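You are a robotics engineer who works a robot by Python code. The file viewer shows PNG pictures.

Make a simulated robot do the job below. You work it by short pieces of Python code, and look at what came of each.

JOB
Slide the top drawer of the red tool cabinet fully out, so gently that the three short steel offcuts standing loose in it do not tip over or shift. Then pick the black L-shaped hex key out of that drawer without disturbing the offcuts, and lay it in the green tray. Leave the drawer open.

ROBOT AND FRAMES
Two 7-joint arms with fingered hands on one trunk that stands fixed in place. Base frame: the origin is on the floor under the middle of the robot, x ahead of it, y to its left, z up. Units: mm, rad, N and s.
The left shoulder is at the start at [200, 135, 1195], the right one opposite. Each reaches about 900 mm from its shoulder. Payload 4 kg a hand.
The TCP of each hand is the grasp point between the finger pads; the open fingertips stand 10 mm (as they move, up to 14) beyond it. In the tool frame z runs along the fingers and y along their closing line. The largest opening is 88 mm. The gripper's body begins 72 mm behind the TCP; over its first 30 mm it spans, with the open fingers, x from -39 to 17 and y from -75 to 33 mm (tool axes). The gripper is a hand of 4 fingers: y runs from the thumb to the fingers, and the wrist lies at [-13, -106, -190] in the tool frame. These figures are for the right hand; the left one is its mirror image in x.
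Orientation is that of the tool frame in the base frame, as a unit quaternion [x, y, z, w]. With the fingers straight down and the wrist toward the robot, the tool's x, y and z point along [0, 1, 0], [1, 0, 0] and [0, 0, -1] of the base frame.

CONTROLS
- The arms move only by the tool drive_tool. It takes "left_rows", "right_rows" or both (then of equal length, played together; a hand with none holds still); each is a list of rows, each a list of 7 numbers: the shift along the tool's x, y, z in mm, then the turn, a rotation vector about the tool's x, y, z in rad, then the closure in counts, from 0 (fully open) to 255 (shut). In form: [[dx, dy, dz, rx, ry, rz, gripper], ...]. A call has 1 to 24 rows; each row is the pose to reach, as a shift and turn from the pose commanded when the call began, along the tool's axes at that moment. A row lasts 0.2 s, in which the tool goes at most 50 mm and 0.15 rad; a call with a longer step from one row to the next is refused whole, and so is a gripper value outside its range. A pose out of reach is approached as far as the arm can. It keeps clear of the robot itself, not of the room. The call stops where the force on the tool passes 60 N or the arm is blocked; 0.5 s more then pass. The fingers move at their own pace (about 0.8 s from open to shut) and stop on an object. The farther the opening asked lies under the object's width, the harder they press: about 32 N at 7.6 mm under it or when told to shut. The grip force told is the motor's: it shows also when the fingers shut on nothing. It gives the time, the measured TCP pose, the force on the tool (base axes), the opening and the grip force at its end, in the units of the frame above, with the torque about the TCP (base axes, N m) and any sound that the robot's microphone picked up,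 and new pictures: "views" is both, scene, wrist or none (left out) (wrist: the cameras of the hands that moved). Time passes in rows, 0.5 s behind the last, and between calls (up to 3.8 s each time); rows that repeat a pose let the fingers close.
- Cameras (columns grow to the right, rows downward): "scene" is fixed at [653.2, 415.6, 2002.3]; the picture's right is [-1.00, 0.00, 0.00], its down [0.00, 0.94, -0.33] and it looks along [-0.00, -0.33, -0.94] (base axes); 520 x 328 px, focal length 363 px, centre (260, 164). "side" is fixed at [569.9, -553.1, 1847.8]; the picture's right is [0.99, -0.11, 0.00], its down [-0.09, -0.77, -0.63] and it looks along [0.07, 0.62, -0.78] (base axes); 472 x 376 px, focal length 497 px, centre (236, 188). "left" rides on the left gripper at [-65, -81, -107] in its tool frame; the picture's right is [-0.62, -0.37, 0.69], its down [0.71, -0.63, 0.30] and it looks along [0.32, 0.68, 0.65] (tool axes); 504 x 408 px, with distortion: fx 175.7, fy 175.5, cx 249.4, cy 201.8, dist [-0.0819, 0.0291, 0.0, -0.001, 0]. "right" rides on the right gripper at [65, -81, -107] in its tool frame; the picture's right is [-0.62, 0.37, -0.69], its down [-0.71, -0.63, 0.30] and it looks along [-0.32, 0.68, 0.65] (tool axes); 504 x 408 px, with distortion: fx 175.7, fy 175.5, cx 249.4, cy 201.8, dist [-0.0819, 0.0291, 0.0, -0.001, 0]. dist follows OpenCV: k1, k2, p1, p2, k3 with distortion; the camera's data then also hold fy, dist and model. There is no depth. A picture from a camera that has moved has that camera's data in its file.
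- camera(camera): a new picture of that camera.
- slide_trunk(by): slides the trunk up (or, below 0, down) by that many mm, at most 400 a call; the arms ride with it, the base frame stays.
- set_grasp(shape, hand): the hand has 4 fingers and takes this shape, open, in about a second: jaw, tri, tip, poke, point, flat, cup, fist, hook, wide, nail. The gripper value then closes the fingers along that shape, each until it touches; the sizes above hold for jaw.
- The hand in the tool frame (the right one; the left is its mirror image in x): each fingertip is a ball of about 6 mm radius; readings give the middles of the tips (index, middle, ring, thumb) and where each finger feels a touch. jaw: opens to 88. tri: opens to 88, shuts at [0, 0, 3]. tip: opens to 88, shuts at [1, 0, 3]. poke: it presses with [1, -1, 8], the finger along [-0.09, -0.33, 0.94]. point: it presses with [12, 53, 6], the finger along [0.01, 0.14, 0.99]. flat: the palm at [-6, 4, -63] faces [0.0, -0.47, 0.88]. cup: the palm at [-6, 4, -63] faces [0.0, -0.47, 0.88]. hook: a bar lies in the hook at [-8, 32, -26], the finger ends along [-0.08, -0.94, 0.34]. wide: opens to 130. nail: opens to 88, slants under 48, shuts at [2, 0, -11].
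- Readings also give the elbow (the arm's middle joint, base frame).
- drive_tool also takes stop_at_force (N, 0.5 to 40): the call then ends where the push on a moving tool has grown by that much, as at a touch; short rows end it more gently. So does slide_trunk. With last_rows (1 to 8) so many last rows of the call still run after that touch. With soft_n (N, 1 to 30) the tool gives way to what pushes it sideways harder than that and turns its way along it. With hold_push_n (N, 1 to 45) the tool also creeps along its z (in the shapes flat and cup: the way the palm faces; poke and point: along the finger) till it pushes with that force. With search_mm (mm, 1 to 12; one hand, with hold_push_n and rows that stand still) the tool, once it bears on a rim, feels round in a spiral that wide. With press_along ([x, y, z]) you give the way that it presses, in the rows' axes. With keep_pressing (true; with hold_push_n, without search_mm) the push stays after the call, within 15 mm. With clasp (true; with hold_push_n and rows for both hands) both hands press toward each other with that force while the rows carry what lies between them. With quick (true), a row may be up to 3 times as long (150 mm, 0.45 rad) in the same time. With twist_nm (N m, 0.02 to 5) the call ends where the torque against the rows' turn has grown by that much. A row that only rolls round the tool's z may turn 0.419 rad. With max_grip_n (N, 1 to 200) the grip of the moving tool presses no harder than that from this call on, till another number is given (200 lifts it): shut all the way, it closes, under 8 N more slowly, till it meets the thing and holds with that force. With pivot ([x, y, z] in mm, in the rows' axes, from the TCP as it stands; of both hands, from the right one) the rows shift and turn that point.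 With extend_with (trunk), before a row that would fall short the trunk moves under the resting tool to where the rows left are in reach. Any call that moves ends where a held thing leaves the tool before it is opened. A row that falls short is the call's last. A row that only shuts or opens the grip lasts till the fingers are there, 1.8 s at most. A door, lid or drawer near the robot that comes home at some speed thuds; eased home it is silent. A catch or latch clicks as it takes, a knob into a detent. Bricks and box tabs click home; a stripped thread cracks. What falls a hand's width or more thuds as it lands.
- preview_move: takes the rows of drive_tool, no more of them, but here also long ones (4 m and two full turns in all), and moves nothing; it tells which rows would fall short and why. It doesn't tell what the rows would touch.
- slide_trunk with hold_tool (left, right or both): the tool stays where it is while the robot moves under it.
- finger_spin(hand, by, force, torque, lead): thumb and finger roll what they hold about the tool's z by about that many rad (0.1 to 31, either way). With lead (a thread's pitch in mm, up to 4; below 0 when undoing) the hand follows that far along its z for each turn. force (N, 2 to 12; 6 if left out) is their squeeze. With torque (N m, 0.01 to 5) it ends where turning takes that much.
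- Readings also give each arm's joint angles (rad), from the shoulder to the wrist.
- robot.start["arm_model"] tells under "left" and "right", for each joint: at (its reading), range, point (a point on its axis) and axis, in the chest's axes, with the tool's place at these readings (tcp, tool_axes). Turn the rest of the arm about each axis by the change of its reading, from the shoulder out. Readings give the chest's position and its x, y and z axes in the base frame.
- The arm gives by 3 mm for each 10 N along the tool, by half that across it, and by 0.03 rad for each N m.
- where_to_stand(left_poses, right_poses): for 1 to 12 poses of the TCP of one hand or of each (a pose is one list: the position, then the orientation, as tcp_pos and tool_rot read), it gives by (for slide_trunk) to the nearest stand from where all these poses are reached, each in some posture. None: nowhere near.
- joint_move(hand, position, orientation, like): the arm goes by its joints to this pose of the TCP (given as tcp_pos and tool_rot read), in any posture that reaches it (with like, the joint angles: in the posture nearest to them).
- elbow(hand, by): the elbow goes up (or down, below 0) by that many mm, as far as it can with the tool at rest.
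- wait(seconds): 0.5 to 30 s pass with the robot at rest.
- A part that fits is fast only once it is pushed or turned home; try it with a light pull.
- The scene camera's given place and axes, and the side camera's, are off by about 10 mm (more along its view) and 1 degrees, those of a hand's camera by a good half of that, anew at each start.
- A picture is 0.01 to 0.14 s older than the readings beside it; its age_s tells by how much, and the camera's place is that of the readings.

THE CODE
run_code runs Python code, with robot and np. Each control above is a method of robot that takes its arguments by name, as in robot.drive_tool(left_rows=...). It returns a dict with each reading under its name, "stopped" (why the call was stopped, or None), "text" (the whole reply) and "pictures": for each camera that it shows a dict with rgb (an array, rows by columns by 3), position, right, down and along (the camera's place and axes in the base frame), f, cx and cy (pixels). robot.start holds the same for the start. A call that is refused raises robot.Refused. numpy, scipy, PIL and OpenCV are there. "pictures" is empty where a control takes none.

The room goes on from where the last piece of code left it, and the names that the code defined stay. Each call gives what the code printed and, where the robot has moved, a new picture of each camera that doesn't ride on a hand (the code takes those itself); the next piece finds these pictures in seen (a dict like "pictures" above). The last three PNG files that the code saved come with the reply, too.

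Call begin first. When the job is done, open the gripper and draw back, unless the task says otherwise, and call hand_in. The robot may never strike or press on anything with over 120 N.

Request:
begin()

```text
The code runs in /workdir/runs/start0.
time_s: 0.0
left_tcp_pos: [577.5, 294.3, 1262.1]
left_tool_rot: [0.707, 0.707, -0.001, -0.001]
left_force: [-0.5, 0.4, -0.4]
left_wrist_torque: [0.01, 0.01, -0.03]
left_gripper_width: 87.7
left_grasp_force: 0.0
left_shape: jaw
left_fingertips: [[-4.1, 49.4, 1.9], [8.8, 50.2, 2.9], [22.8, 50.3, 0.6], [-0.4, -50.0, 1.0]]
left_joint angles: [0.469, -0.059, -0.094, 2.073, 0.562, 0.639, -0.939]
left_elbow: [216.0, 145.0, 1556.0]
right_tcp_pos: [490.3, -240.9, 1190.4]
right_tool_rot: [0.707, 0.707, 0.0, -0.001]
right_force: [-0.4, 0.6, 0.0]
right_wrist_torque: [0.01, 0.0, 0.01]
right_gripper_width: 87.6
right_grasp_force: 0.0
right_shape: jaw
right_fingertips: [[5.5, 49.4, 2.5], [-8.8, 50.4, 2.7], [-23.3, 50.2, 0.1], [-0.4, -50.0, 1.7]]
right_joint angles: [0.635, -0.255, 0.051, 2.501, 0.841, 0.478, -1.264]
right_elbow: [157.3, -98.6, 1553.5]
trunk travel left (down, up): [-650.0, 120.0]
chest position: [200.7, 0.3, 1193.9]
chest axes: [[1.0, -0.0002, -0.001], [0.0002, 1.0, -0.0001], [0.001, 0.0001, 1.0]]
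at 0 s; pictures: scene, side
```

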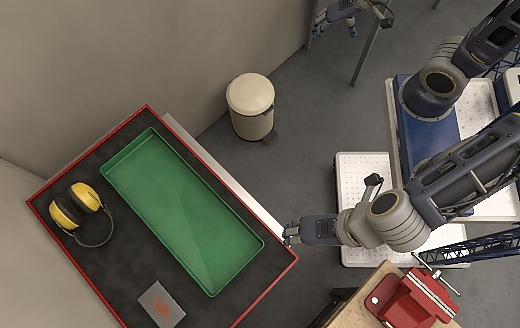

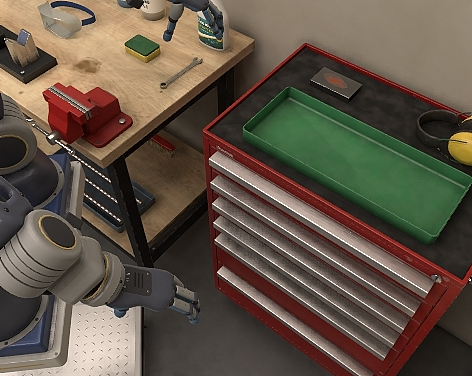

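```python
from PIL import Image
import json
print(robot.start.keys())
print(robot.start['arm_model'])
def save(p,name,s=2):
    im=Image.fromarray(np.asarray(p['rgb']).astype(np.uint8))
    im=im.resize((int(im.width*s),int(im.height*s)),Image.LANCZOS); im.save(name)
P={}
for c in ['scene','side','left','right']:
    r=robot.camera(camera=c); P[c]=r['pictures'][c]
    print(c,{k:v for k,v in P[c].items() if k!='rgb'})
save(P['scene'],'scene.png',3);save(P['side'],'side.png',3)
im=np.hstack([P['left']['rgb'],P['right']['rgb']]); save({'rgb':im},'w.png',2)
```

```text
dict_keys(['stopped', 'text', 'time_s', 'left_tcp_pos', 'left_tool_rot', 'left_force', 'left_wrist_torque', 'left_gripper_width', 'left_grasp_force', 'left_shape', 'left_fingertips', 'left_joint angles', 'left_elbow', 'right_tcp_pos', 'right_tool_rot', 'right_force', 'right_wrist_torque', 'right_gripper_width', 'right_grasp_force', 'right_shape', 'right_fingertips', 'right_joint angles', 'right_elbow', 'trunk travel left (down, up)', 'chest position', 'chest axes', 'pictures', 'arm_model'])
{'left': {'at': [0.46949, -0.05917, -0.09407, 2.07363, 0.5613, 0.63827, -0.93811], 'range': [[-2.16421, 2.16421], [-1.46608, 2.05949], [-2.56563, 2.56563], [0.03491, 2.56563], [-2.86234, 2.86234], [-2.00713, 2.00713], [-3.00197, 3.00197]], 'point': [[-1.1, 134.9, -149.5], [-1.2, 134.9, 0.5], [-7.0, 132.0, 108.4], [10.6, 145.0, 362.5], [102.2, 202.8, 352.0], [268.5, 307.2, 258.9], [310.7, 307.1, 203.0]], 'axis': [[-0.001, -0.0001, 1.0], [-0.4524, 0.8918, -0.0004], [0.0537, 0.0268, -0.9982], [-0.534, 0.8454, -0.006], [-0.7652, -0.4803, 0.4287], [-0.6435, 0.5914, -0.486], [-0.6026, 0.0002, 0.7981]], 'slides': [False, False, False, False, False, False, False], 'tcp': [374.6, 294.5, 69.2], 'tool_axes': [[0.0003, 1.0, 0.0], [1.0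, -0.0003, 0.0009], [0.0009, 0.0, -1.0]]}, 'right': {'at': [0.63513, -0.25447, 0.05009, 2.50088, 0.84195, 0.47805, -1.26362], 'range': [[-2.16421, 2.16421], [-1.46608, 2.05949], [-2.56563, 2.56563], [0.03491, 2.56563], [-2.86234, 2.86234], [-2.00713, 2.00713], [-3.00197, 3.00197]], 'point': [[-1.1, -135.1, -149.5], [-1.2, -135.1, 0.5], [-23.3, -118.9, 105.1], [-44.8, -101.0, 358.5], [40.8, -158.3, 323.5], [181.1, -253.6, 187.7], [223.3, -253.6, 131.9]], 'axis': [[0.001, 0.0001, -1.0], [0.5933, 0.805, 0.0007], [-0.2037, 0.1494, 0.9676], [0.5537, 0.8327, -0.012], [0.646, -0.4385, -0.6248], [0.7608, 0.3023, 0.5744], [0.6025, 0.0, -0.7981]], 'slides': [False, False, False, False, False, False, False], 'tcp': [287.2, -241.0, -2.0], 'tool_axes': [[0.0002, 1.0, 0.0001], [1.0, -0.0002, 0.0009], [0.0009, 0.0001, -1.0]]}}
scene {'position': array([ 653.2,  415.6, 2002.3]), 'right': array([-1.e+00,  6.e-04,  0.e+00]), 'down': array([ 6.000e-04,  9.424e-01, -3.346e-01]), 'along': array([-2.000e-04, -3.346e-01, -9.424e-01]), 'f': 362.6, 'cx': 260.0, 'cy': 164.0, 'age_s': 0.077}
side {'position': array([ 569.9, -553.1, 1847.8]), 'right': array([ 0.9935, -0.1138,  0.    ]), 'down': array([-0.0886, -0.7732, -0.6279]), 'along': array([ 0.0715,  0.6238, -0.7783]), 'f': 496.8, 'cx': 236.0, 'cy': 188.0, 'age_s': 0.049}
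left {'position': array([ 496. ,  228.1, 1368.8]), 'right': array([-0.3698, -0.6197, -0.6923]), 'down': array([-0.6301,  0.7149, -0.3032]), 'along': array([ 0.6828,  0.3241, -0.6549]), 'f': 175.7, 'cx': 249.4, 'cy': 201.8, 'fy': 175.5, 'dist': array([-0.0819,  0.0291,  0.    , -0.001 ,  0.    ]), 'model': 'radial', 'age_s': 0.022}
right {'position': array([ 408.9, -174.3, 1296.7]), 'right': array([ 0.3687, -0.6201,  0.6925]), 'down': array([-0.631 , -0.714 , -0.3034]), 'along': array([ 0.6826, -0.3251, -0.6546]), 'f': 175.7, 'cx': 249.4, 'cy': 201.8, 'fy': 175.5, 'dist': array([-0.0819,  0.0291,  0.    , -0.001 ,  0.    ]), 'model': 'radial', 'age_s': 0.043}
at 0 s; pictures: scene.png, side.png
```

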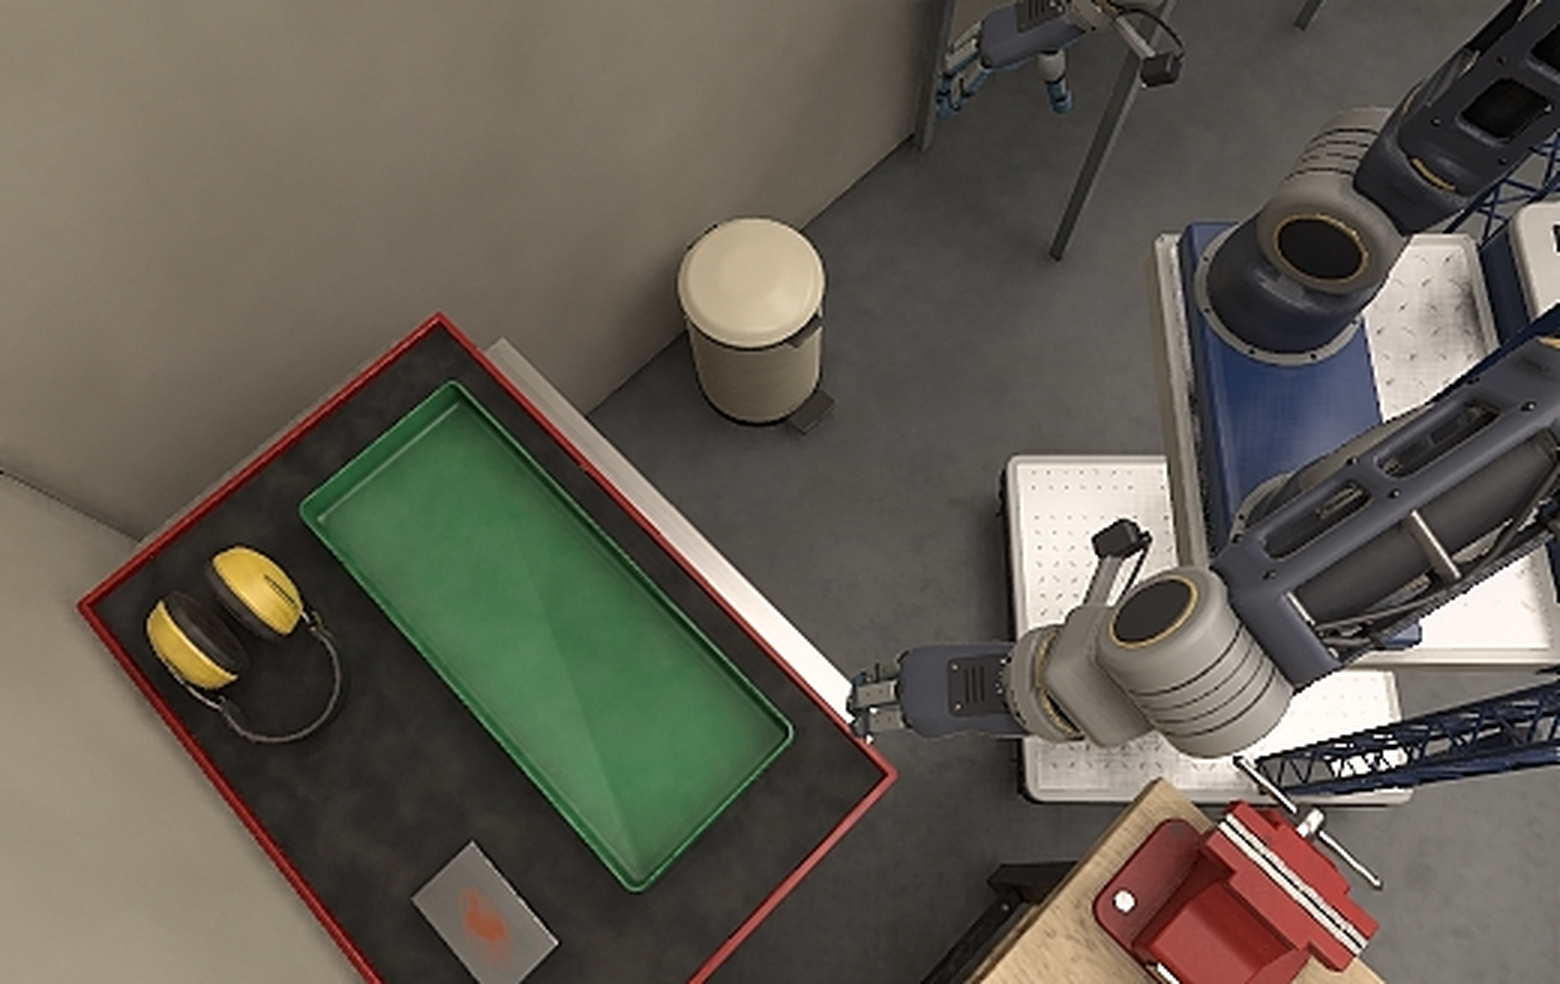

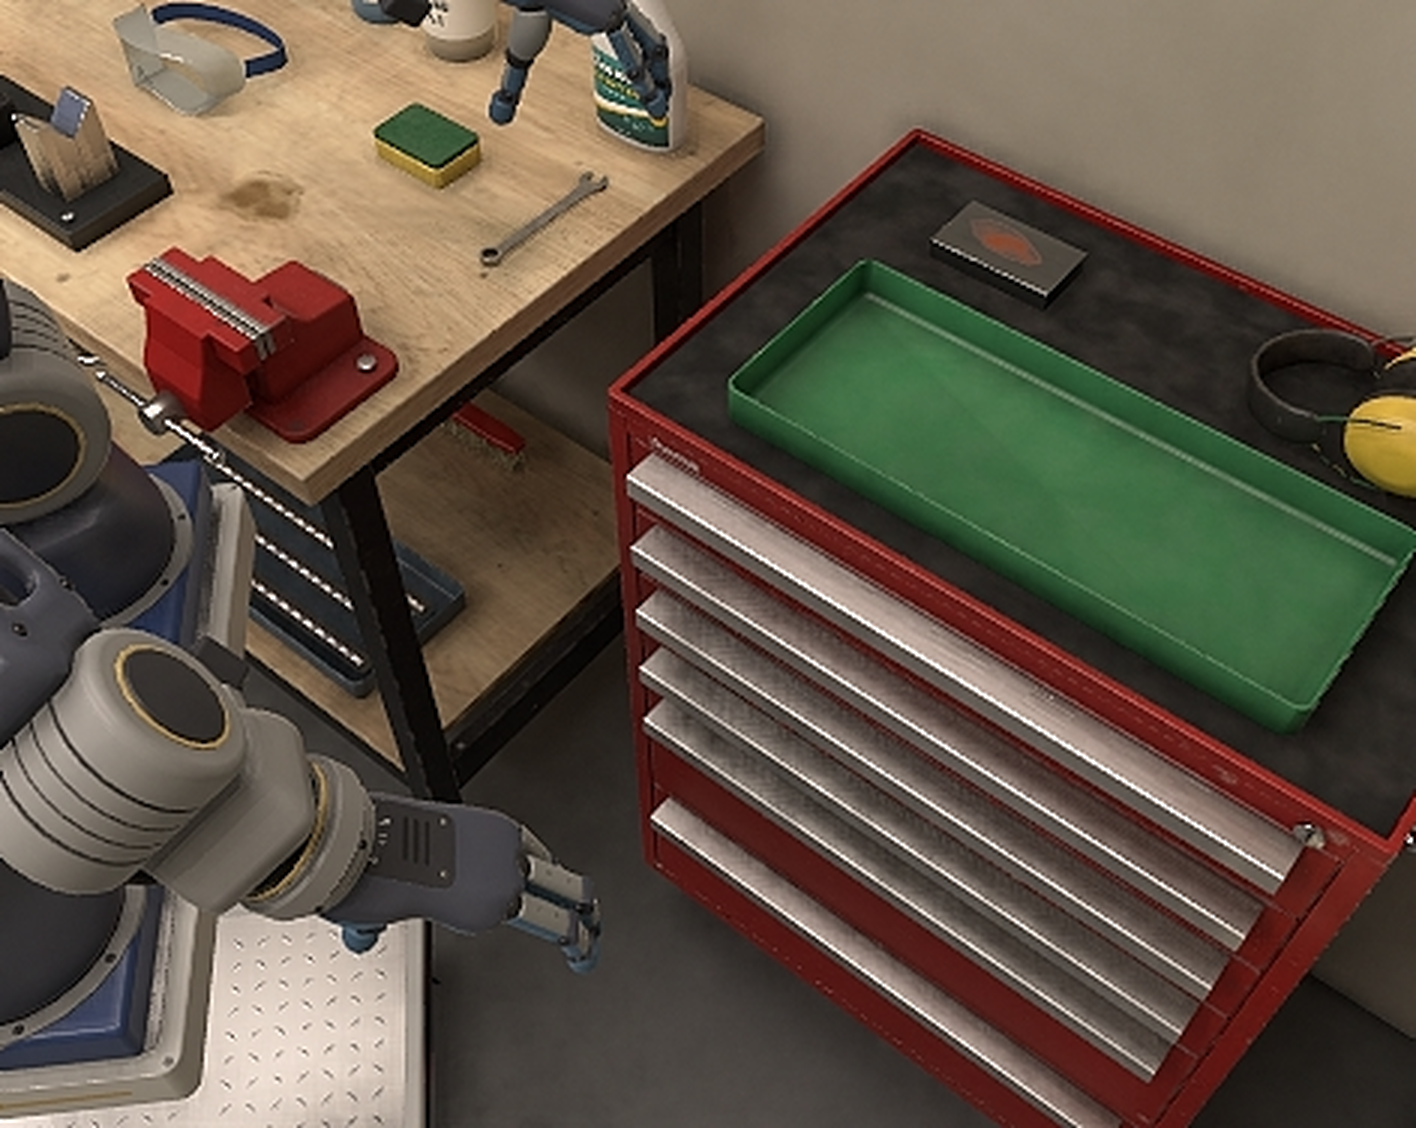

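View /workdir/runs/start0/w.png

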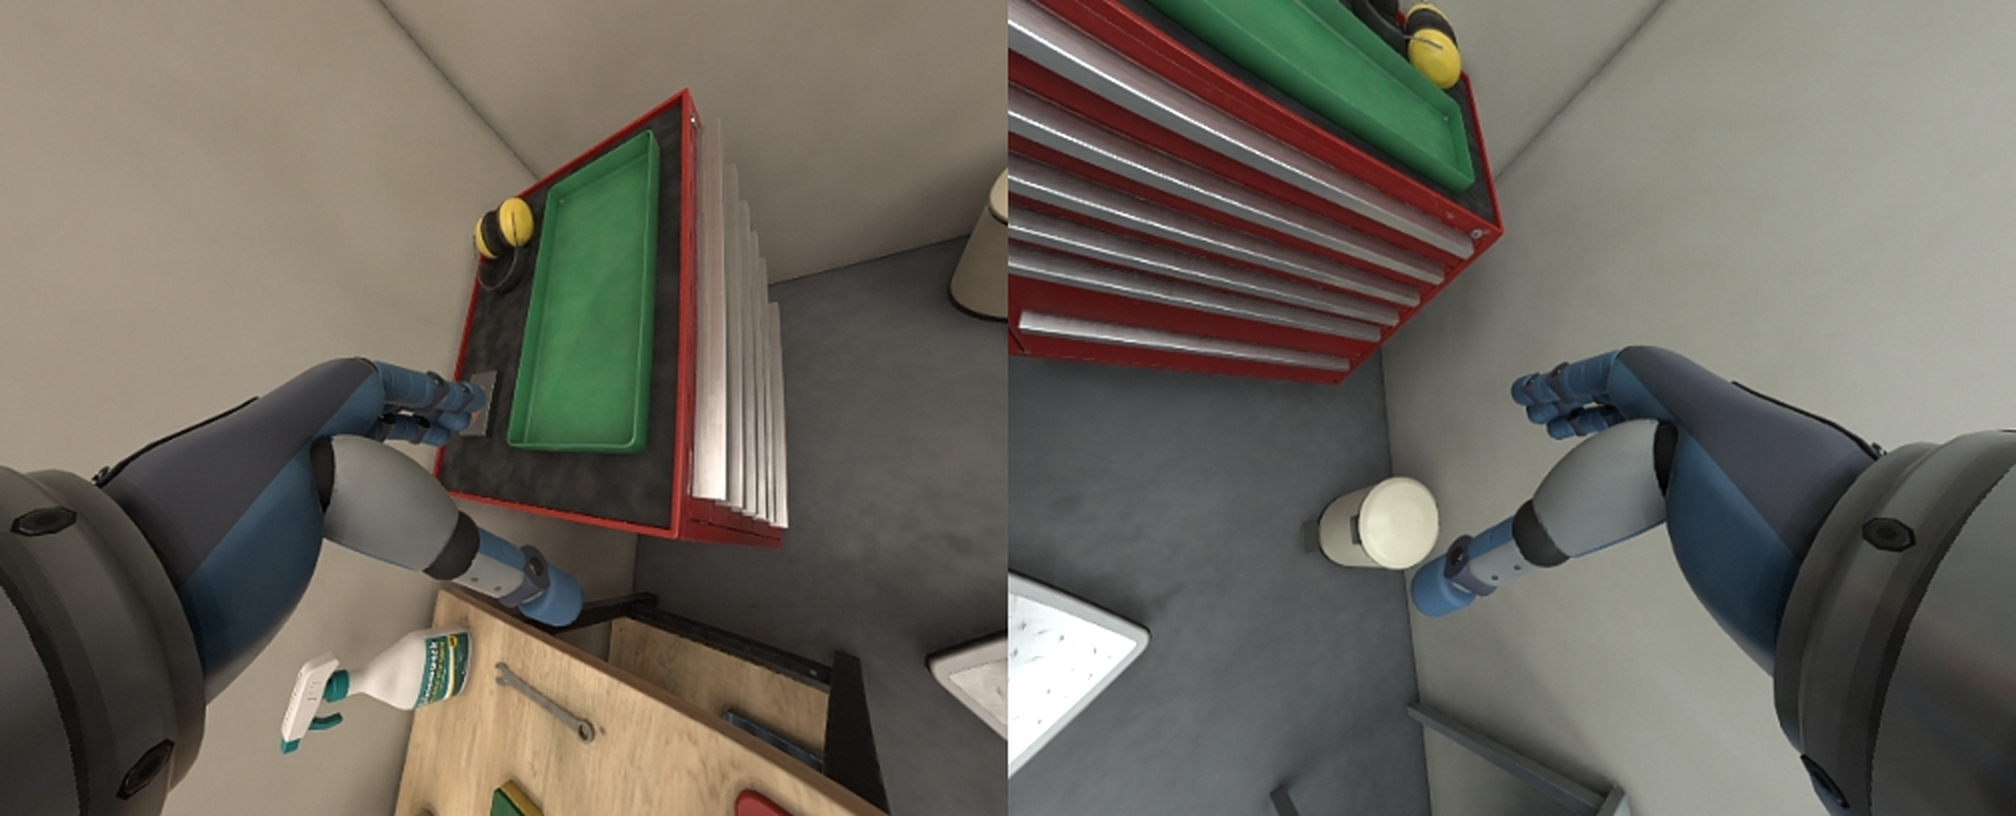

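```python
import cv2
from scipy.spatial.transform import Rotation as Rot
def ray(p,u,v):
    if 'dist' in p and p['dist'] is not None:
        K=np.array([[p['f'],0,p['cx']],[0,p.get('fy',p['f']),p['cy']],[0,0,1]])
        x,y=cv2.undistortPointsIter(np.array([[[u,v]]],float),K,np.array(p['dist'],float),None,None,(3,100,1e-9))[0,0]
    else:
        x=(u-p['cx'])/p['f'];y=(v-p['cy'])/p['f']
    d=x*np.array(p['right'])+y*np.array(p['down'])+np.array(p['along'])
    return np.array(p['position'],float),d/np.linalg.norm(d)
def proj(p,X):
    X=np.atleast_2d(X)-np.array(p['position'])
    c=np.stack([X@p['right'],X@p['down'],X@p['along']],1)
    x=c[:,0]/c[:,2];y=c[:,1]/c[:,2]
    if 'dist' in p:
        k1,k2,p1,p2,k3=p['dist'];r2=x*x+y*y;g=1+k1*r2+k2*r2*r2+k3*r2**3
        x,y=x*g+2*p1*x*y+p2*(r2+2*x*x),y*g+p1*(r2+2*y*y)+2*p2*x*y
    return np.stack([p['cx']+p['f']*x,p['cy']+p.get('fy',p['f'])*y],1)
def tri(obs):
    A=np.zeros((3,3));b=np.zeros(3);rs=[]
    for p,u,v in obs:
        o,d=ray(p,u,v);M=np.eye(3)-np.outer(d,d);A+=M;b+=M@o;rs.append((o,M))
    X=np.linalg.solve(A,b)
    return X.round(1),[round(float(np.linalg.norm(M@(X-o))),1) for o,M in rs]
def onz(p,u,v,z):
    o,d=ray(p,u,v);return o+d*(z-o[2])/d[2]
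def S(p,u,v,s): return (p,(u+.5)/s-.5,(v+.5)/s-.5)
P0=dict(P)
sc,sd,L,R=P['scene'],P['side'],P['left'],P['right']
print('A',tri([S(sc,893,773,3),S(sd,612,390,3),S(L,677,538,2)]))
print('B',tri([S(sc,440,316,3),S(sd,1398,845,3),S(L,686,91,2),S(R,494,232,2)]))
print('hB',tri([S(sc,503,339,3),S(sd,1278,878,3),S(L,720,119,2)]))
print('hA',tri([S(sd,628,480,3),S(L,725,499,2)]))
print('tray near-front',tri([S(sc,795,735,3),S(sd,728,381,3),S(L,638,447,2)]))
print('tray far-front',tri([S(sc,454,380,3),S(sd,1302,713,3),S(L,652,128,2)]))
print('tray near-back',tri([S(sc,637,893,3),S(sd,866,260,3),S(L,506,445,2)]))
print('bench corner',tri([S(sc,1160,780,3),S(sd,312,482,3)]))
```

```text
A (array([572.8, 322. , 997.5]), [20.5, 18.1, 2.8])
B (array([1041.2, -144.6,  977.5]), [26.0, 24.2, 12.3, 8.0])
hB (array([ 979.5, -135.1,  943.1]), [24.0, 18.9, 12.1])
hA (array([593.1, 268.9, 940.3]), [4.6, 4.6])
tray near-front (array([ 660.4,  290.5, 1023.8]), [20.3, 21.2, 4.1])
tray far-front (array([1003.4,  -54.1, 1013.8]), [22.4, 19.2, 10.0])
tray near-back (array([ 795.1,  424. , 1021.8]), [20.0, 21.2, 1.5])
bench corner (array([311.8, 324.5, 921.2]), [22.9, 22.9])
at 0 s; pictures: none, as the robot has not moved
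```

```python
np.set_printoptions(precision=2,suppress=True,linewidth=160)
ST=dict(robot.start)
GR={'left':0,'right':0}
def upd(r):
    for k,v in r.items():
        if k not in('pictures',): ST[k]=v
    return r
def pose(h): return np.array(ST[h+'_tcp_pos'],float),Rot.from_quat(ST[h+'_tool_rot'])
def mkR(y,z):
    z=np.array(z,float);z/=np.linalg.norm(z);y=np.array(y,float);y-=z*(y@z);y/=np.linalg.norm(y)
    return Rot.from_matrix(np.stack([np.cross(y,z),y,z],1))
def rows_to(h,p,R=None,step=30,astep=0.1,g=None,n=None):
    p0,R0=pose(h)
    if R is None:R=R0
    d=R0.inv().apply(np.array(p,float)-p0);rv=(R0.inv()*R).as_rotvec()
    if n is None:n=max(1,int(np.ceil(max(np.linalg.norm(d)/step,np.linalg.norm(rv)/astep))))
    g=GR[h] if g is None else g
    return [[*map(float,d*(i+1)/n),*map(float,rv*(i+1)/n),g] for i in range(n)]
def brief(h,r=None):
    r=r or ST
    print('t',r.get('time_s'),h,'pos',r[h+'_tcp_pos'],'rot',r[h+'_tool_rot'],'F',r[h+'_force'],'T',r[h+'_wrist_torque'],'w',r[h+'_gripper_width'],'gf',r[h+'_grasp_force'],'stopped',r.get('stopped'))
def go(h,p,R=None,step=30,astep=0.1,g=None,quiet=False,**kw):
    if g is not None:GR[h]=g
    if R is None:R=pose(h)[1]
    for it in range(8):
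        rows=rows_to(h,p,R,step,astep)
        r=upd(robot.drive_tool(**{h+'_rows':rows[:24]},**kw))
        if r['stopped'] or len(rows)<=24:break
    if not quiet:brief(h,r)
    return r
def prev(h,p,R=None):
    r=robot.preview_move(**{h+'_rows':rows_to(h,p,R,n=12)});print(r['text']);return r
def cam(c): return robot.camera(camera=c)['pictures'][c]
def crop(p,name,box,s):
    im=Image.fromarray(np.asarray(p['rgb']).astype(np.uint8)).crop(box)
    im=im.resize((int(im.width*s),int(im.height*s)),Image.BICUBIC); im.save(name)
A0=np.array([573,322,0.]);U=np.array([1,-1,0])/2**.5;N=np.array([-1,-1,0])/2**.5;Z=np.array([0,0,1.])
def C(u,n,z):return A0+U*u+N*n+Z*z
def iC(p):p=np.array(p)-A0;return np.array([p@U,p@N,p[2]])
Rd=mkR(-N,-Z)
prev('right',C(330,230,900),Rd)
r=go('right',C(330,230,1050),Rd)
P1=cam('right')
r=go('right',C(330,230,880),Rd)
print(r['text'])
P2=cam('right')
save(P1,'a.png',2.5);save(P2,'b.png',2.5)
```

```text
every row is in reach
right fingertips at the last pose, as now bent (base frame): [[673.0, -36.0, 900.0], [684.0, -46.0, 899.0], [694.0, -55.0, 902.0], [607.0, -110.0, 901.0]]
t 2.9 right pos [641.6, -74.2, 1051.4] rot [0.385, 0.923, -0.002, 0.0] F [-0.2, -0.3, 0.1] T [0.0, 0.0, -0.01] w 87.6 gf 0.1 stopped None
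t 4.8 right pos [643.6, -74.0, 881.1] rot [0.38, 0.925, 0.002, -0.001] F [-0.3, -0.2, 0.3] T [0.02, 0.0, 0.03] w 87.6 gf 0.1 stopped None
time_s: 4.8
left_tcp_pos: [577.2, 294.5, 1262.2]
left_tool_rot: [0.707, 0.707, -0.001, -0.001]
left_force: [-0.1, -0.4, -0.4]
left_wrist_torque: [0.02, -0.01, 0.0]
left_gripper_width: 87.7
left_grasp_force: 0.0
left_shape: jaw
left_fingertips: [[-4.1, 49.4, 1.9], [8.8, 50.2, 2.9], [22.8, 50.3, 0.6], [-0.4, -50.0, 1.0]]
left_joint angles: [0.469, -0.059, -0.094, 2.077, 0.562, 0.637, -0.941]
left_elbow: [211.8, 146.4, 1559.1]
right_tcp_pos: [643.6, -74.0, 881.1]
right_tool_rot: [0.38, 0.925, 0.002, -0.001]
right_force: [-0.3, -0.2, 0.3]
right_wrist_torque: [0.02, 0.0, 0.03]
right_gripper_width: 87.6
right_grasp_force: 0.1
right_shape: jaw
right_fingertips: [[5.5, 49.4, 2.5], [-8.8, 50.4, 2.7], [-23.3, 50.2, 0.1], [-0.4, -50.0, 1.7]]
right_joint angles: [-0.065, 0.929, -0.147, 2.119, 2.135, 0.682, -2.892]
right_elbow: [509.4, -120.9, 1378.7]
right joints allow a turn about the tool's z of: [6.283, -3.316]
trunk travel left (down, up): [-650.0, 120.0]
chest position: [202.0, 0.4, 1194.7]
chest axes: [[1.0, 0.0, -0.0014], [0.0, 1.0, -0.0001], [0.0014, 0.0001, 1.0]]
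at 5 s; pictures: scene, side, a.png, b.png
```

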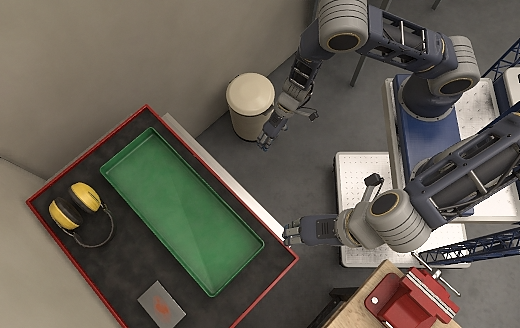

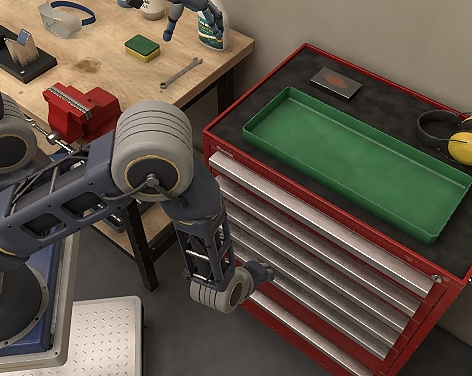

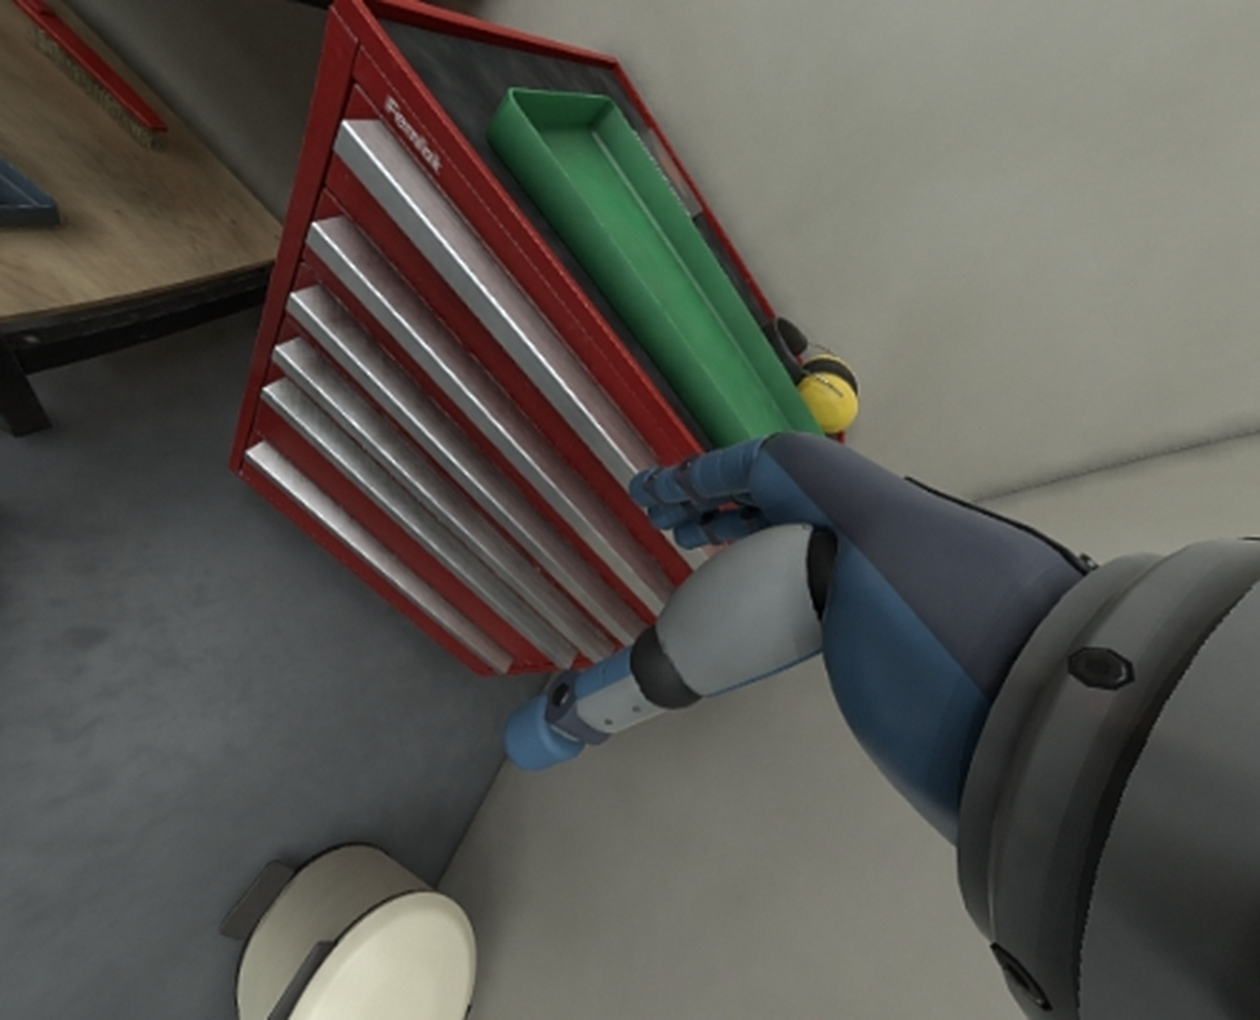

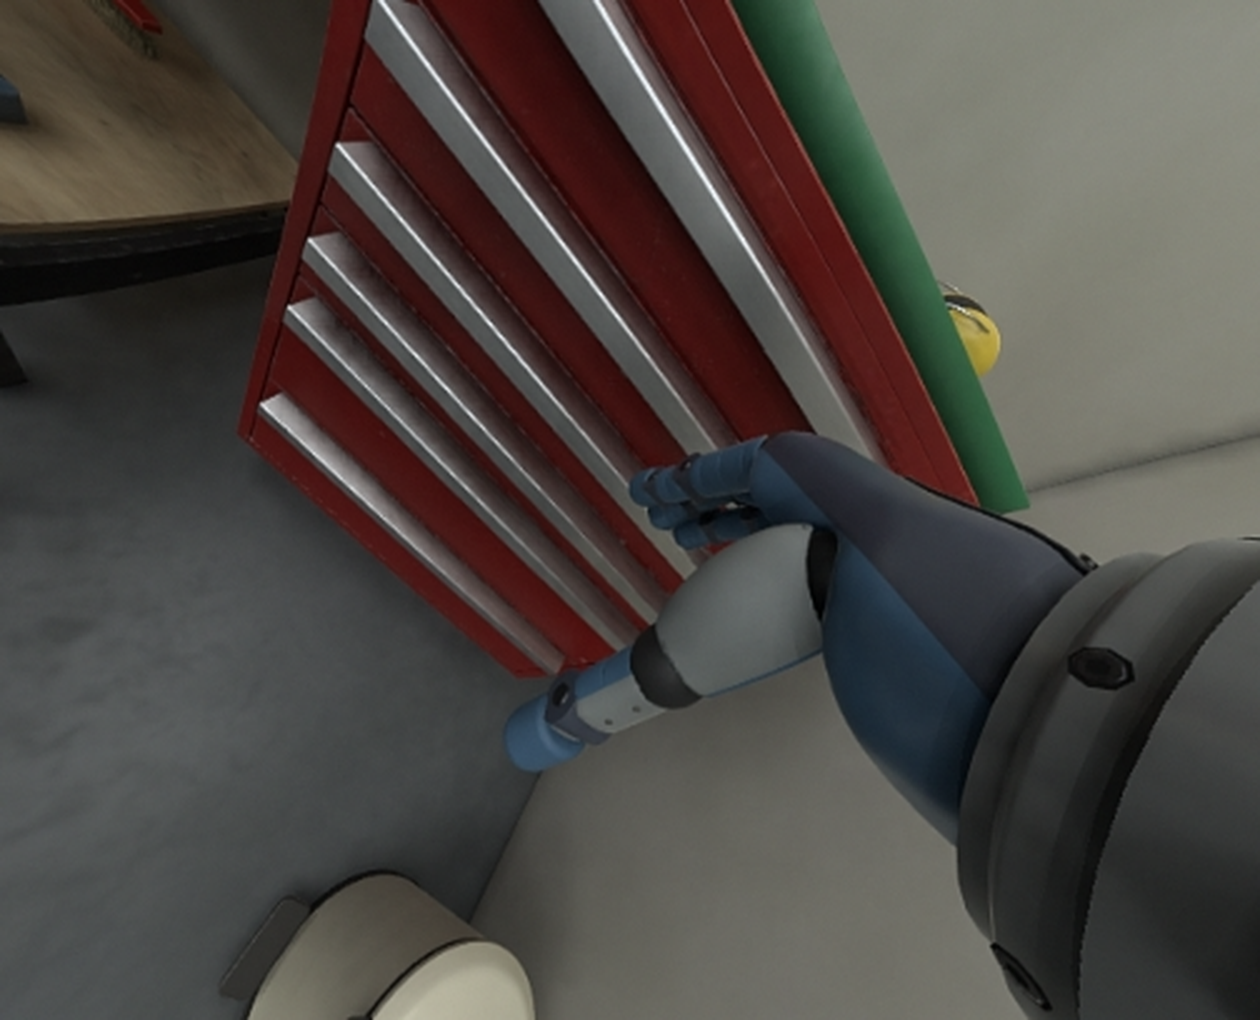

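```python
print('hA top outer',tri([S(P1,343,121,2.5),S(P0['left'],725,499,2)]))
print('h2A',tri([S(P1,313,224,2.5),S(P2,378,-2,2.5)]))
print('h3A',tri([S(P1,291,294,2.5),S(P2,337,143,2.5)]))
print('h6A',tri([S(P1,246,453,2.5),S(P2,262,402,2.5)]))
print('B',tri([S(P0['left'],686,91,2),S(P0['right'],494,232,2)]))
def Rt(a): # a=0 fingers down, a=90 fingers toward cabinet with y up
    a=np.radians(a);return mkR(-N*np.cos(a)+Z*np.sin(a),-Z*np.cos(a)-N*np.sin(a))
def Rb(a): # thumb on top; a=0 horizontal, a>0 pitched down
    a=np.radians(a);return mkR(-Z*np.cos(a)+N*np.sin(a),-N*np.cos(a)-Z*np.sin(a))
prev('right',C(260,170,850),Rt(35))
prev('right',C(260,170,850),Rt(60))
prev('right',C(330,100,940),Rt(90))
prev('right',C(330,100,940),Rb(0))
print(robot.where_to_stand(right_poses=[[*C(330,n,940),*Rb(0).as_quat()] for n in (20,200,400)])['text'])
print(robot.where_to_stand(right_poses=[[*C(330,n,940),*Rt(90).as_quat()] for n in (20,200,400)])['text'])
```

```text
hA top outer (array([591.5, 269.6, 921.2]), [1.1, 1.1])
h2A (array([590.1, 265.6, 828.8]), [0.1, 0.1])
h3A (array([588.8, 263.7, 738.7]), [0.1, 0.1])
h6A (array([585.3, 239.6, 396.9]), [0.3, 0.3])
B (array([1068.2, -147.9,  959.1]), [3.3, 3.3])
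every row is in reach
right fingertips at the last pose, as now bent (base frame): [[664.0, 51.0, 876.0], [674.0, 42.0, 875.0], [683.0, 31.0, 878.0], [609.0, -10.0, 820.0]]
right hand would fall short: row 11, 12 (row 11: joint 6, 7 at its end (1 is at the shoulder); short by 8.0 mm and 0.105 rad; another posture of the arm reaches the last pose; with extend_with the robot looks for a place from which the rows are in reach)
right fingertips at the last pose, as now bent (base frame): [[653.0, 40.0, 891.0], [664.0, 31.0, 891.0], [672.0, 20.0, 893.0], [621.0, 1.0, 805.0]]
right hand would fall short: row 9, 10, 11, 12 (row 9: joint 6, 7 at its end (1 is at the shoulder); short by 5.0 mm and 0.07 rad; another posture of the arm reaches the last pose; with extend_with the robot looks for a place from which the rows are in reach)
right fingertips at the last pose, as now bent (base frame): [[734.0, 23.0, 988.0], [745.0, 14.0, 989.0], [753.0, 2.0, 989.0], [738.0, 19.0, 889.0]]
right hand would fall short: row 6, 7, 8, 9, 10, 11, 12 (row 6: the arm would meet the other arm; short by 12.0 mm and 0.262 rad; another posture of the arm reaches the last pose; with extend_with the robot looks for a place from which the rows are in reach)
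right fingertips at the last pose, as now bent (base frame): [[742.0, 16.0, 890.0], [733.0, 27.0, 889.0], [721.0, 35.0, 889.0], [737.0, 19.0, 989.0]]
by: 0.0
by: -100.0
at 5 s; pictures: scene, side
```

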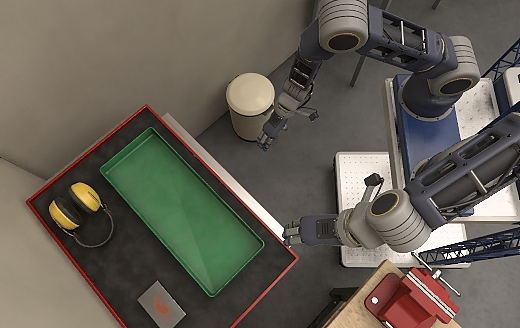

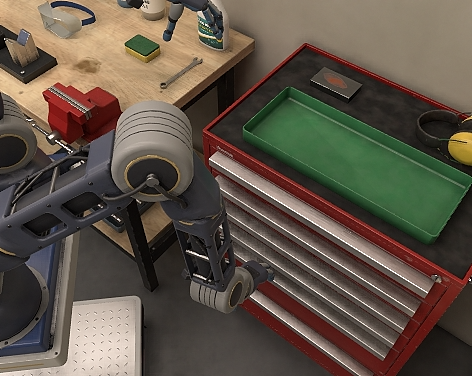

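```python
r=go('right',C(260,170,850),Rt(35))
P3=cam('right')
prev('right',C(220,170,780),Rt(35))
r=go('right',C(220,170,790),Rt(35))
print(ST['right_joint angles'],ST['right_elbow'],ST['chest position'])
P4=cam('right')
save(P3,'a.png',2.5);save(P4,'b.png',2.5)
```

```text
t 6.5 right pos [637.3, 17.1, 849.1] rot [0.363, 0.882, 0.278, 0.116] F [0.3, 0.5, 0.3] T [0.0, -0.03, 0.02] w 87.6 gf 0.0 stopped None
every row is in reach
right fingertips at the last pose, as now bent (base frame): [[635.0, 80.0, 806.0], [646.0, 71.0, 806.0], [654.0, 60.0, 809.0], [580.0, 19.0, 751.0]]
t 7.6 right pos [609.2, 46.7, 790.0] rot [0.366, 0.88, 0.279, 0.116] F [-0.4, -0.5, 0.3] T [0.02, 0.0, 0.02] w 87.6 gf 0.0 stopped None
[-0.48, 1.511, -0.291, 2.058, 2.752, 1.754, -3.023] [523.0, 23.7, 1179.2] [200.5, -0.8, 1191.6]
at 8 s; pictures: scene, side, a.png, b.png
```

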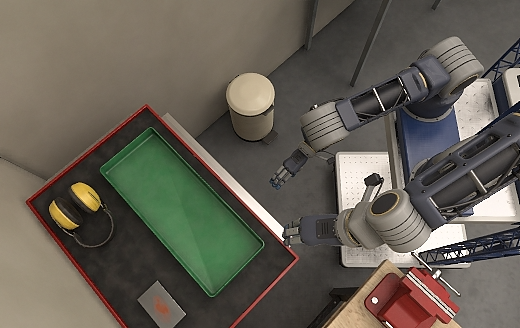

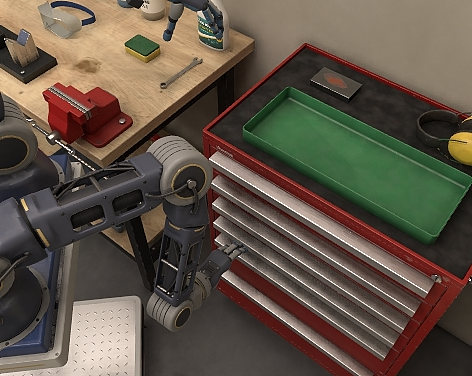

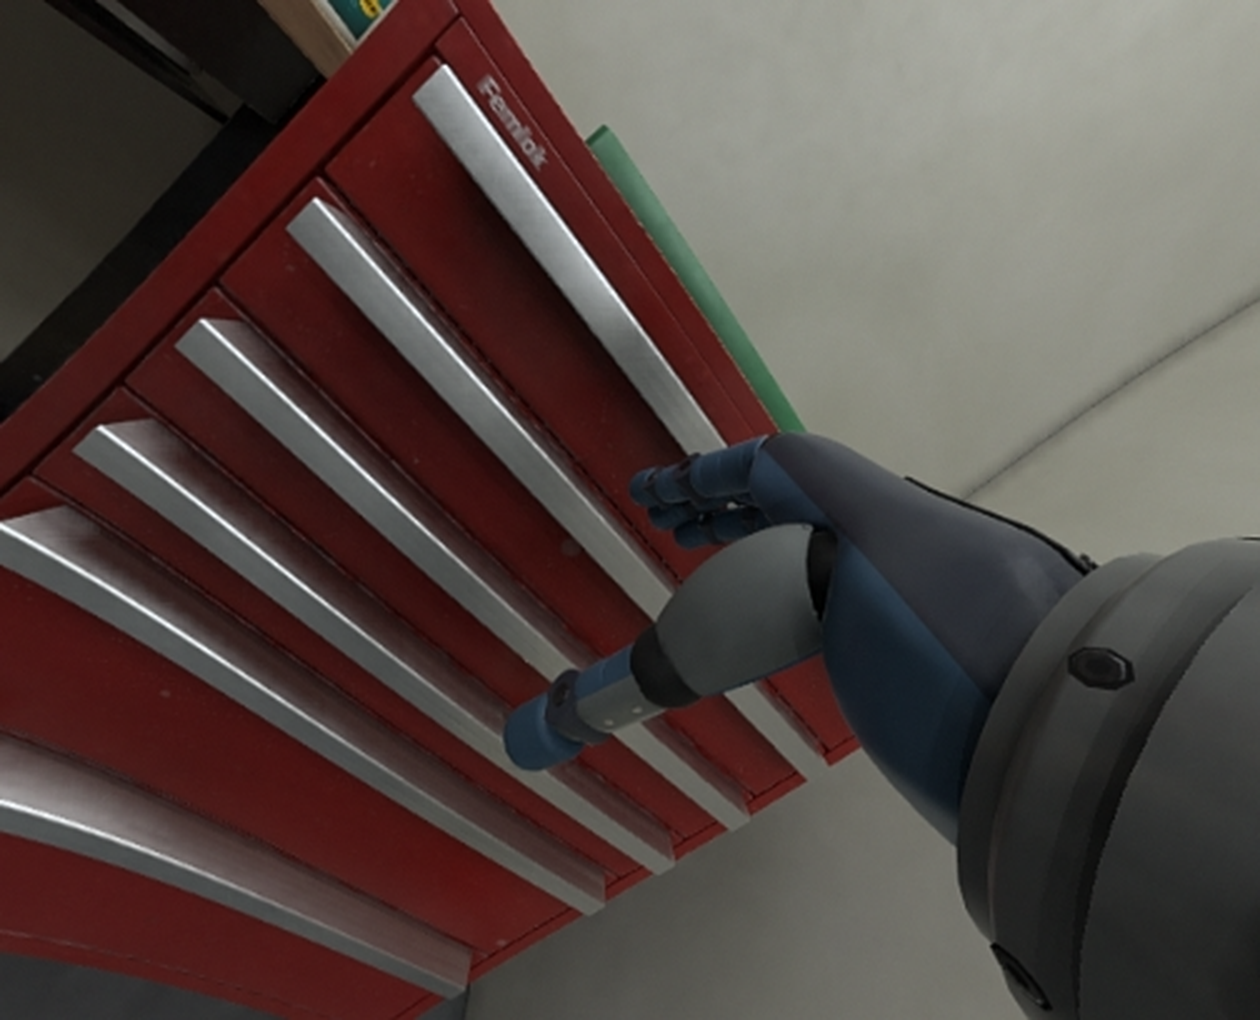

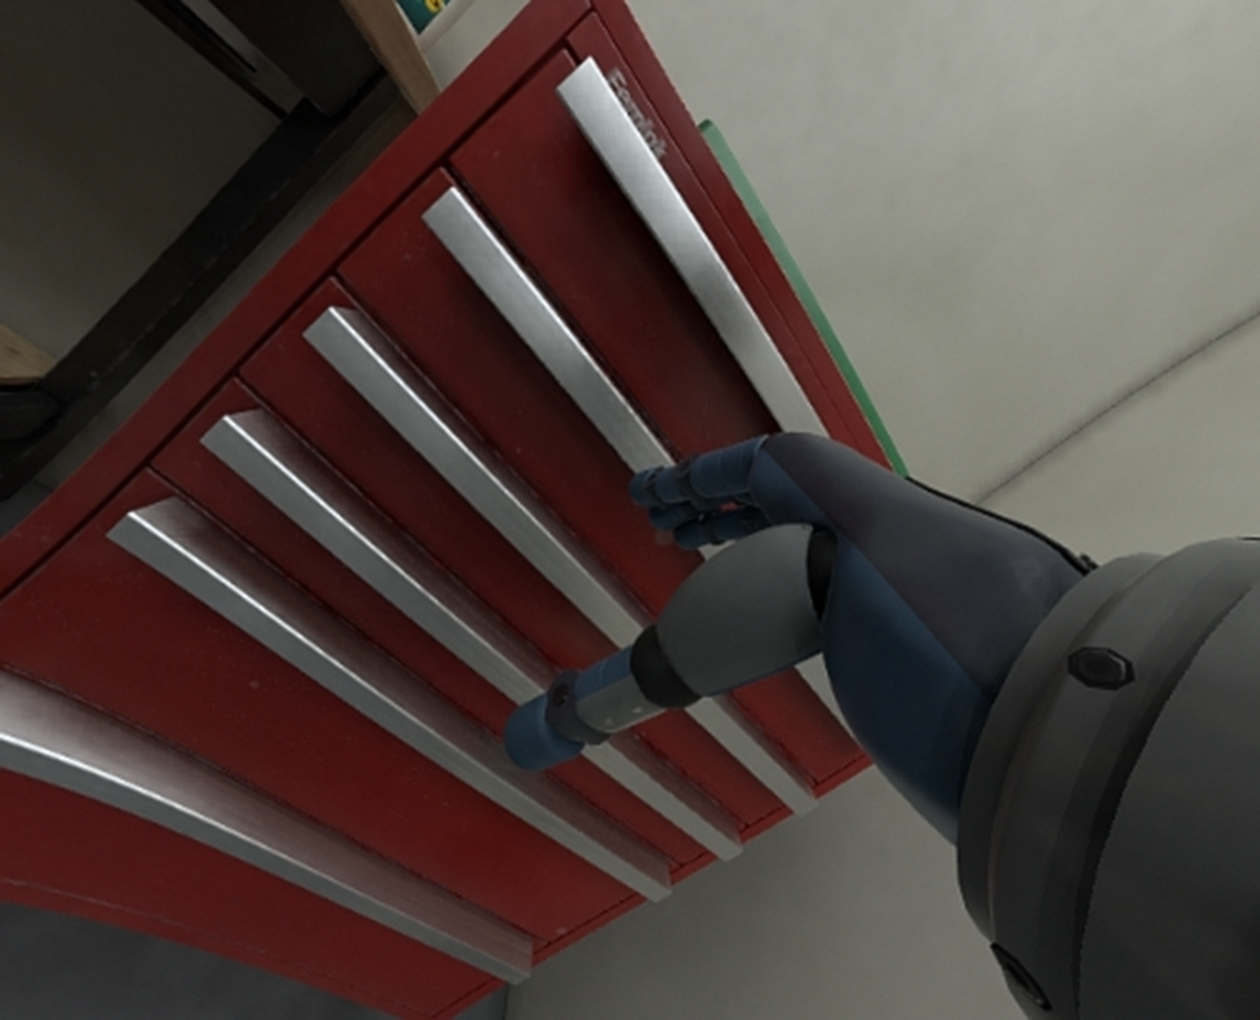

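```python
def T(name,*obs):
    X,res=tri([S(p,u,v,s) for p,u,v,s in obs]);print(name,X,iC(X),res);return X
a=T('h1 L top',(P3,446,63,2.5),(P4,591,57,2.5),(P1,343,121,2.5))
a=T('h1 L bot',(P3,413,97,2.5),(P4,556,91,2.5),(P1,336,152,2.5))
a=T('h2 L top',(P3,318,197,2.5),(P4,454,186,2.5),(P1,313,224,2.5))
a=T('h2 L bot',(P3,286,229,2.5),(P4,422,217,2.5),(P1,307,246,2.5))
a=T('h3 L top',(P3,203,318,2.5),(P4,332,306,2.5),(P1,291,294,2.5),(P2,337,143,2.5))
a=T('h3 L in',(P3,243,319,2.5),(P4,352,307,2.5),(P1,322,286,2.5),(P2,372,141,2.5))
a=T('h4 L top',(P3,101,425,2.5),(P4,225,415,2.5),(P1,275,347,2.5),(P2,309,238,2.5))
a=T('h4 L in',(P3,153,419,2.5),(P4,258,410,2.5),(P1,303,337,2.5),(P2,341,232,2.5))
a=T('h2 R top',(P3,828,765,2.5),(P4,817,803,2.5),(P0['right'],437,275,2))
a=T('h2 R top b',(P3,828,765,2.5),(P0['right'],437,275,2))
a=T('h3 R top',(P3,750,817,2.5),(P4,817,803,2.5))
a=T('h3 R top',(P3,750,817,2.5),(P4,817,803,2.5),(P0['right'],412,298,2))
a=T('h4 R top',(P3,677,860,2.5),(P4,742,850,2.5),(P0['right'],391,319,2))
a=T('h5 R top',(P3,605,903,2.5),(P4,671,887,2.5),(P0['right'],373,335,2))
a=T('drawer1 TL',(P3,437,48,2.5),(P4,566,41,2.5),(P1,357,85,2.5))
a=T('drawer1 BL',(P3,324,172,2.5),(P4,447,163,2.5),(P1,326,187,2.5))
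crop(P0['right'],'a.png',(130,60,280,210),7)
crop(P1,'b.png',(100,0,250,150),7)
```

```text
h1 L top [590.4 265.2 923.8] [ 52.47  27.86 923.8 ] [1.1, 0.5, 0.6]
h1 L bot [590.6 264.6 900.8] [ 53.03  28.14 900.8 ] [0.9, 0.9, 0.3]
h2 L top [589.8 263.1 831.7] [ 53.53  29.77 831.7 ] [1.5, 1.3, 0.4]
h2 L bot [589.2 261.1 808.5] [ 54.52  31.61 808.5 ] [1.0, 1.5, 0.7]
h3 L top [589.  262.5 739.8] [ 53.39  30.76 739.8 ] [1.6, 0.9, 0.3, 0.5]
h3 L in [611.8 289.1 737.2] [ 50.7   -4.17 737.2 ] [1.6, 3.3, 3.2, 0.7]
h4 L top [588.6 261.8 648.3] [ 53.6   31.54 648.3 ] [2.0, 1.3, 0.6, 0.2]
h4 L in [613.5 289.9 641.7] [ 51.34  -5.94 641.7 ] [1.6, 1.7, 1.3, 0.8]
h2 R top [1047.2 -143.8  783.6] [664.68  -5.94 783.6 ] [43.7, 53.6, 14.3]
h2 R top b [1003.2 -137.6  832.2] [629.18  20.79 832.2 ] [0.3, 0.3]
h3 R top [1016.3 -143.4  734.8] [642.55  15.63 734.8 ] [0.0, 0.0]
h3 R top [1001.7 -138.9  738.6] [629.04  22.77 738.6 ] [1.4, 1.3, 1.9]
h4 R top [ 998.7 -139.6  647.3] [627.42  25.39 647.3 ] [2.9, 2.7, 0.7]
h5 R top [ 999.4 -138.2  554.7] [626.92  23.9  554.7 ] [2.3, 1.1, 1.6]
drawer1 TL [596.3 304.5 928. ] [ 28.85  -4.1  928.  ] [1.0, 2.0, 1.5]
drawer1 BL [597.  303.7 837. ] [ 29.91  -4.03 837.  ] [1.2, 1.1, 0.3]
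at 8 s; pictures: a.png, b.png
```

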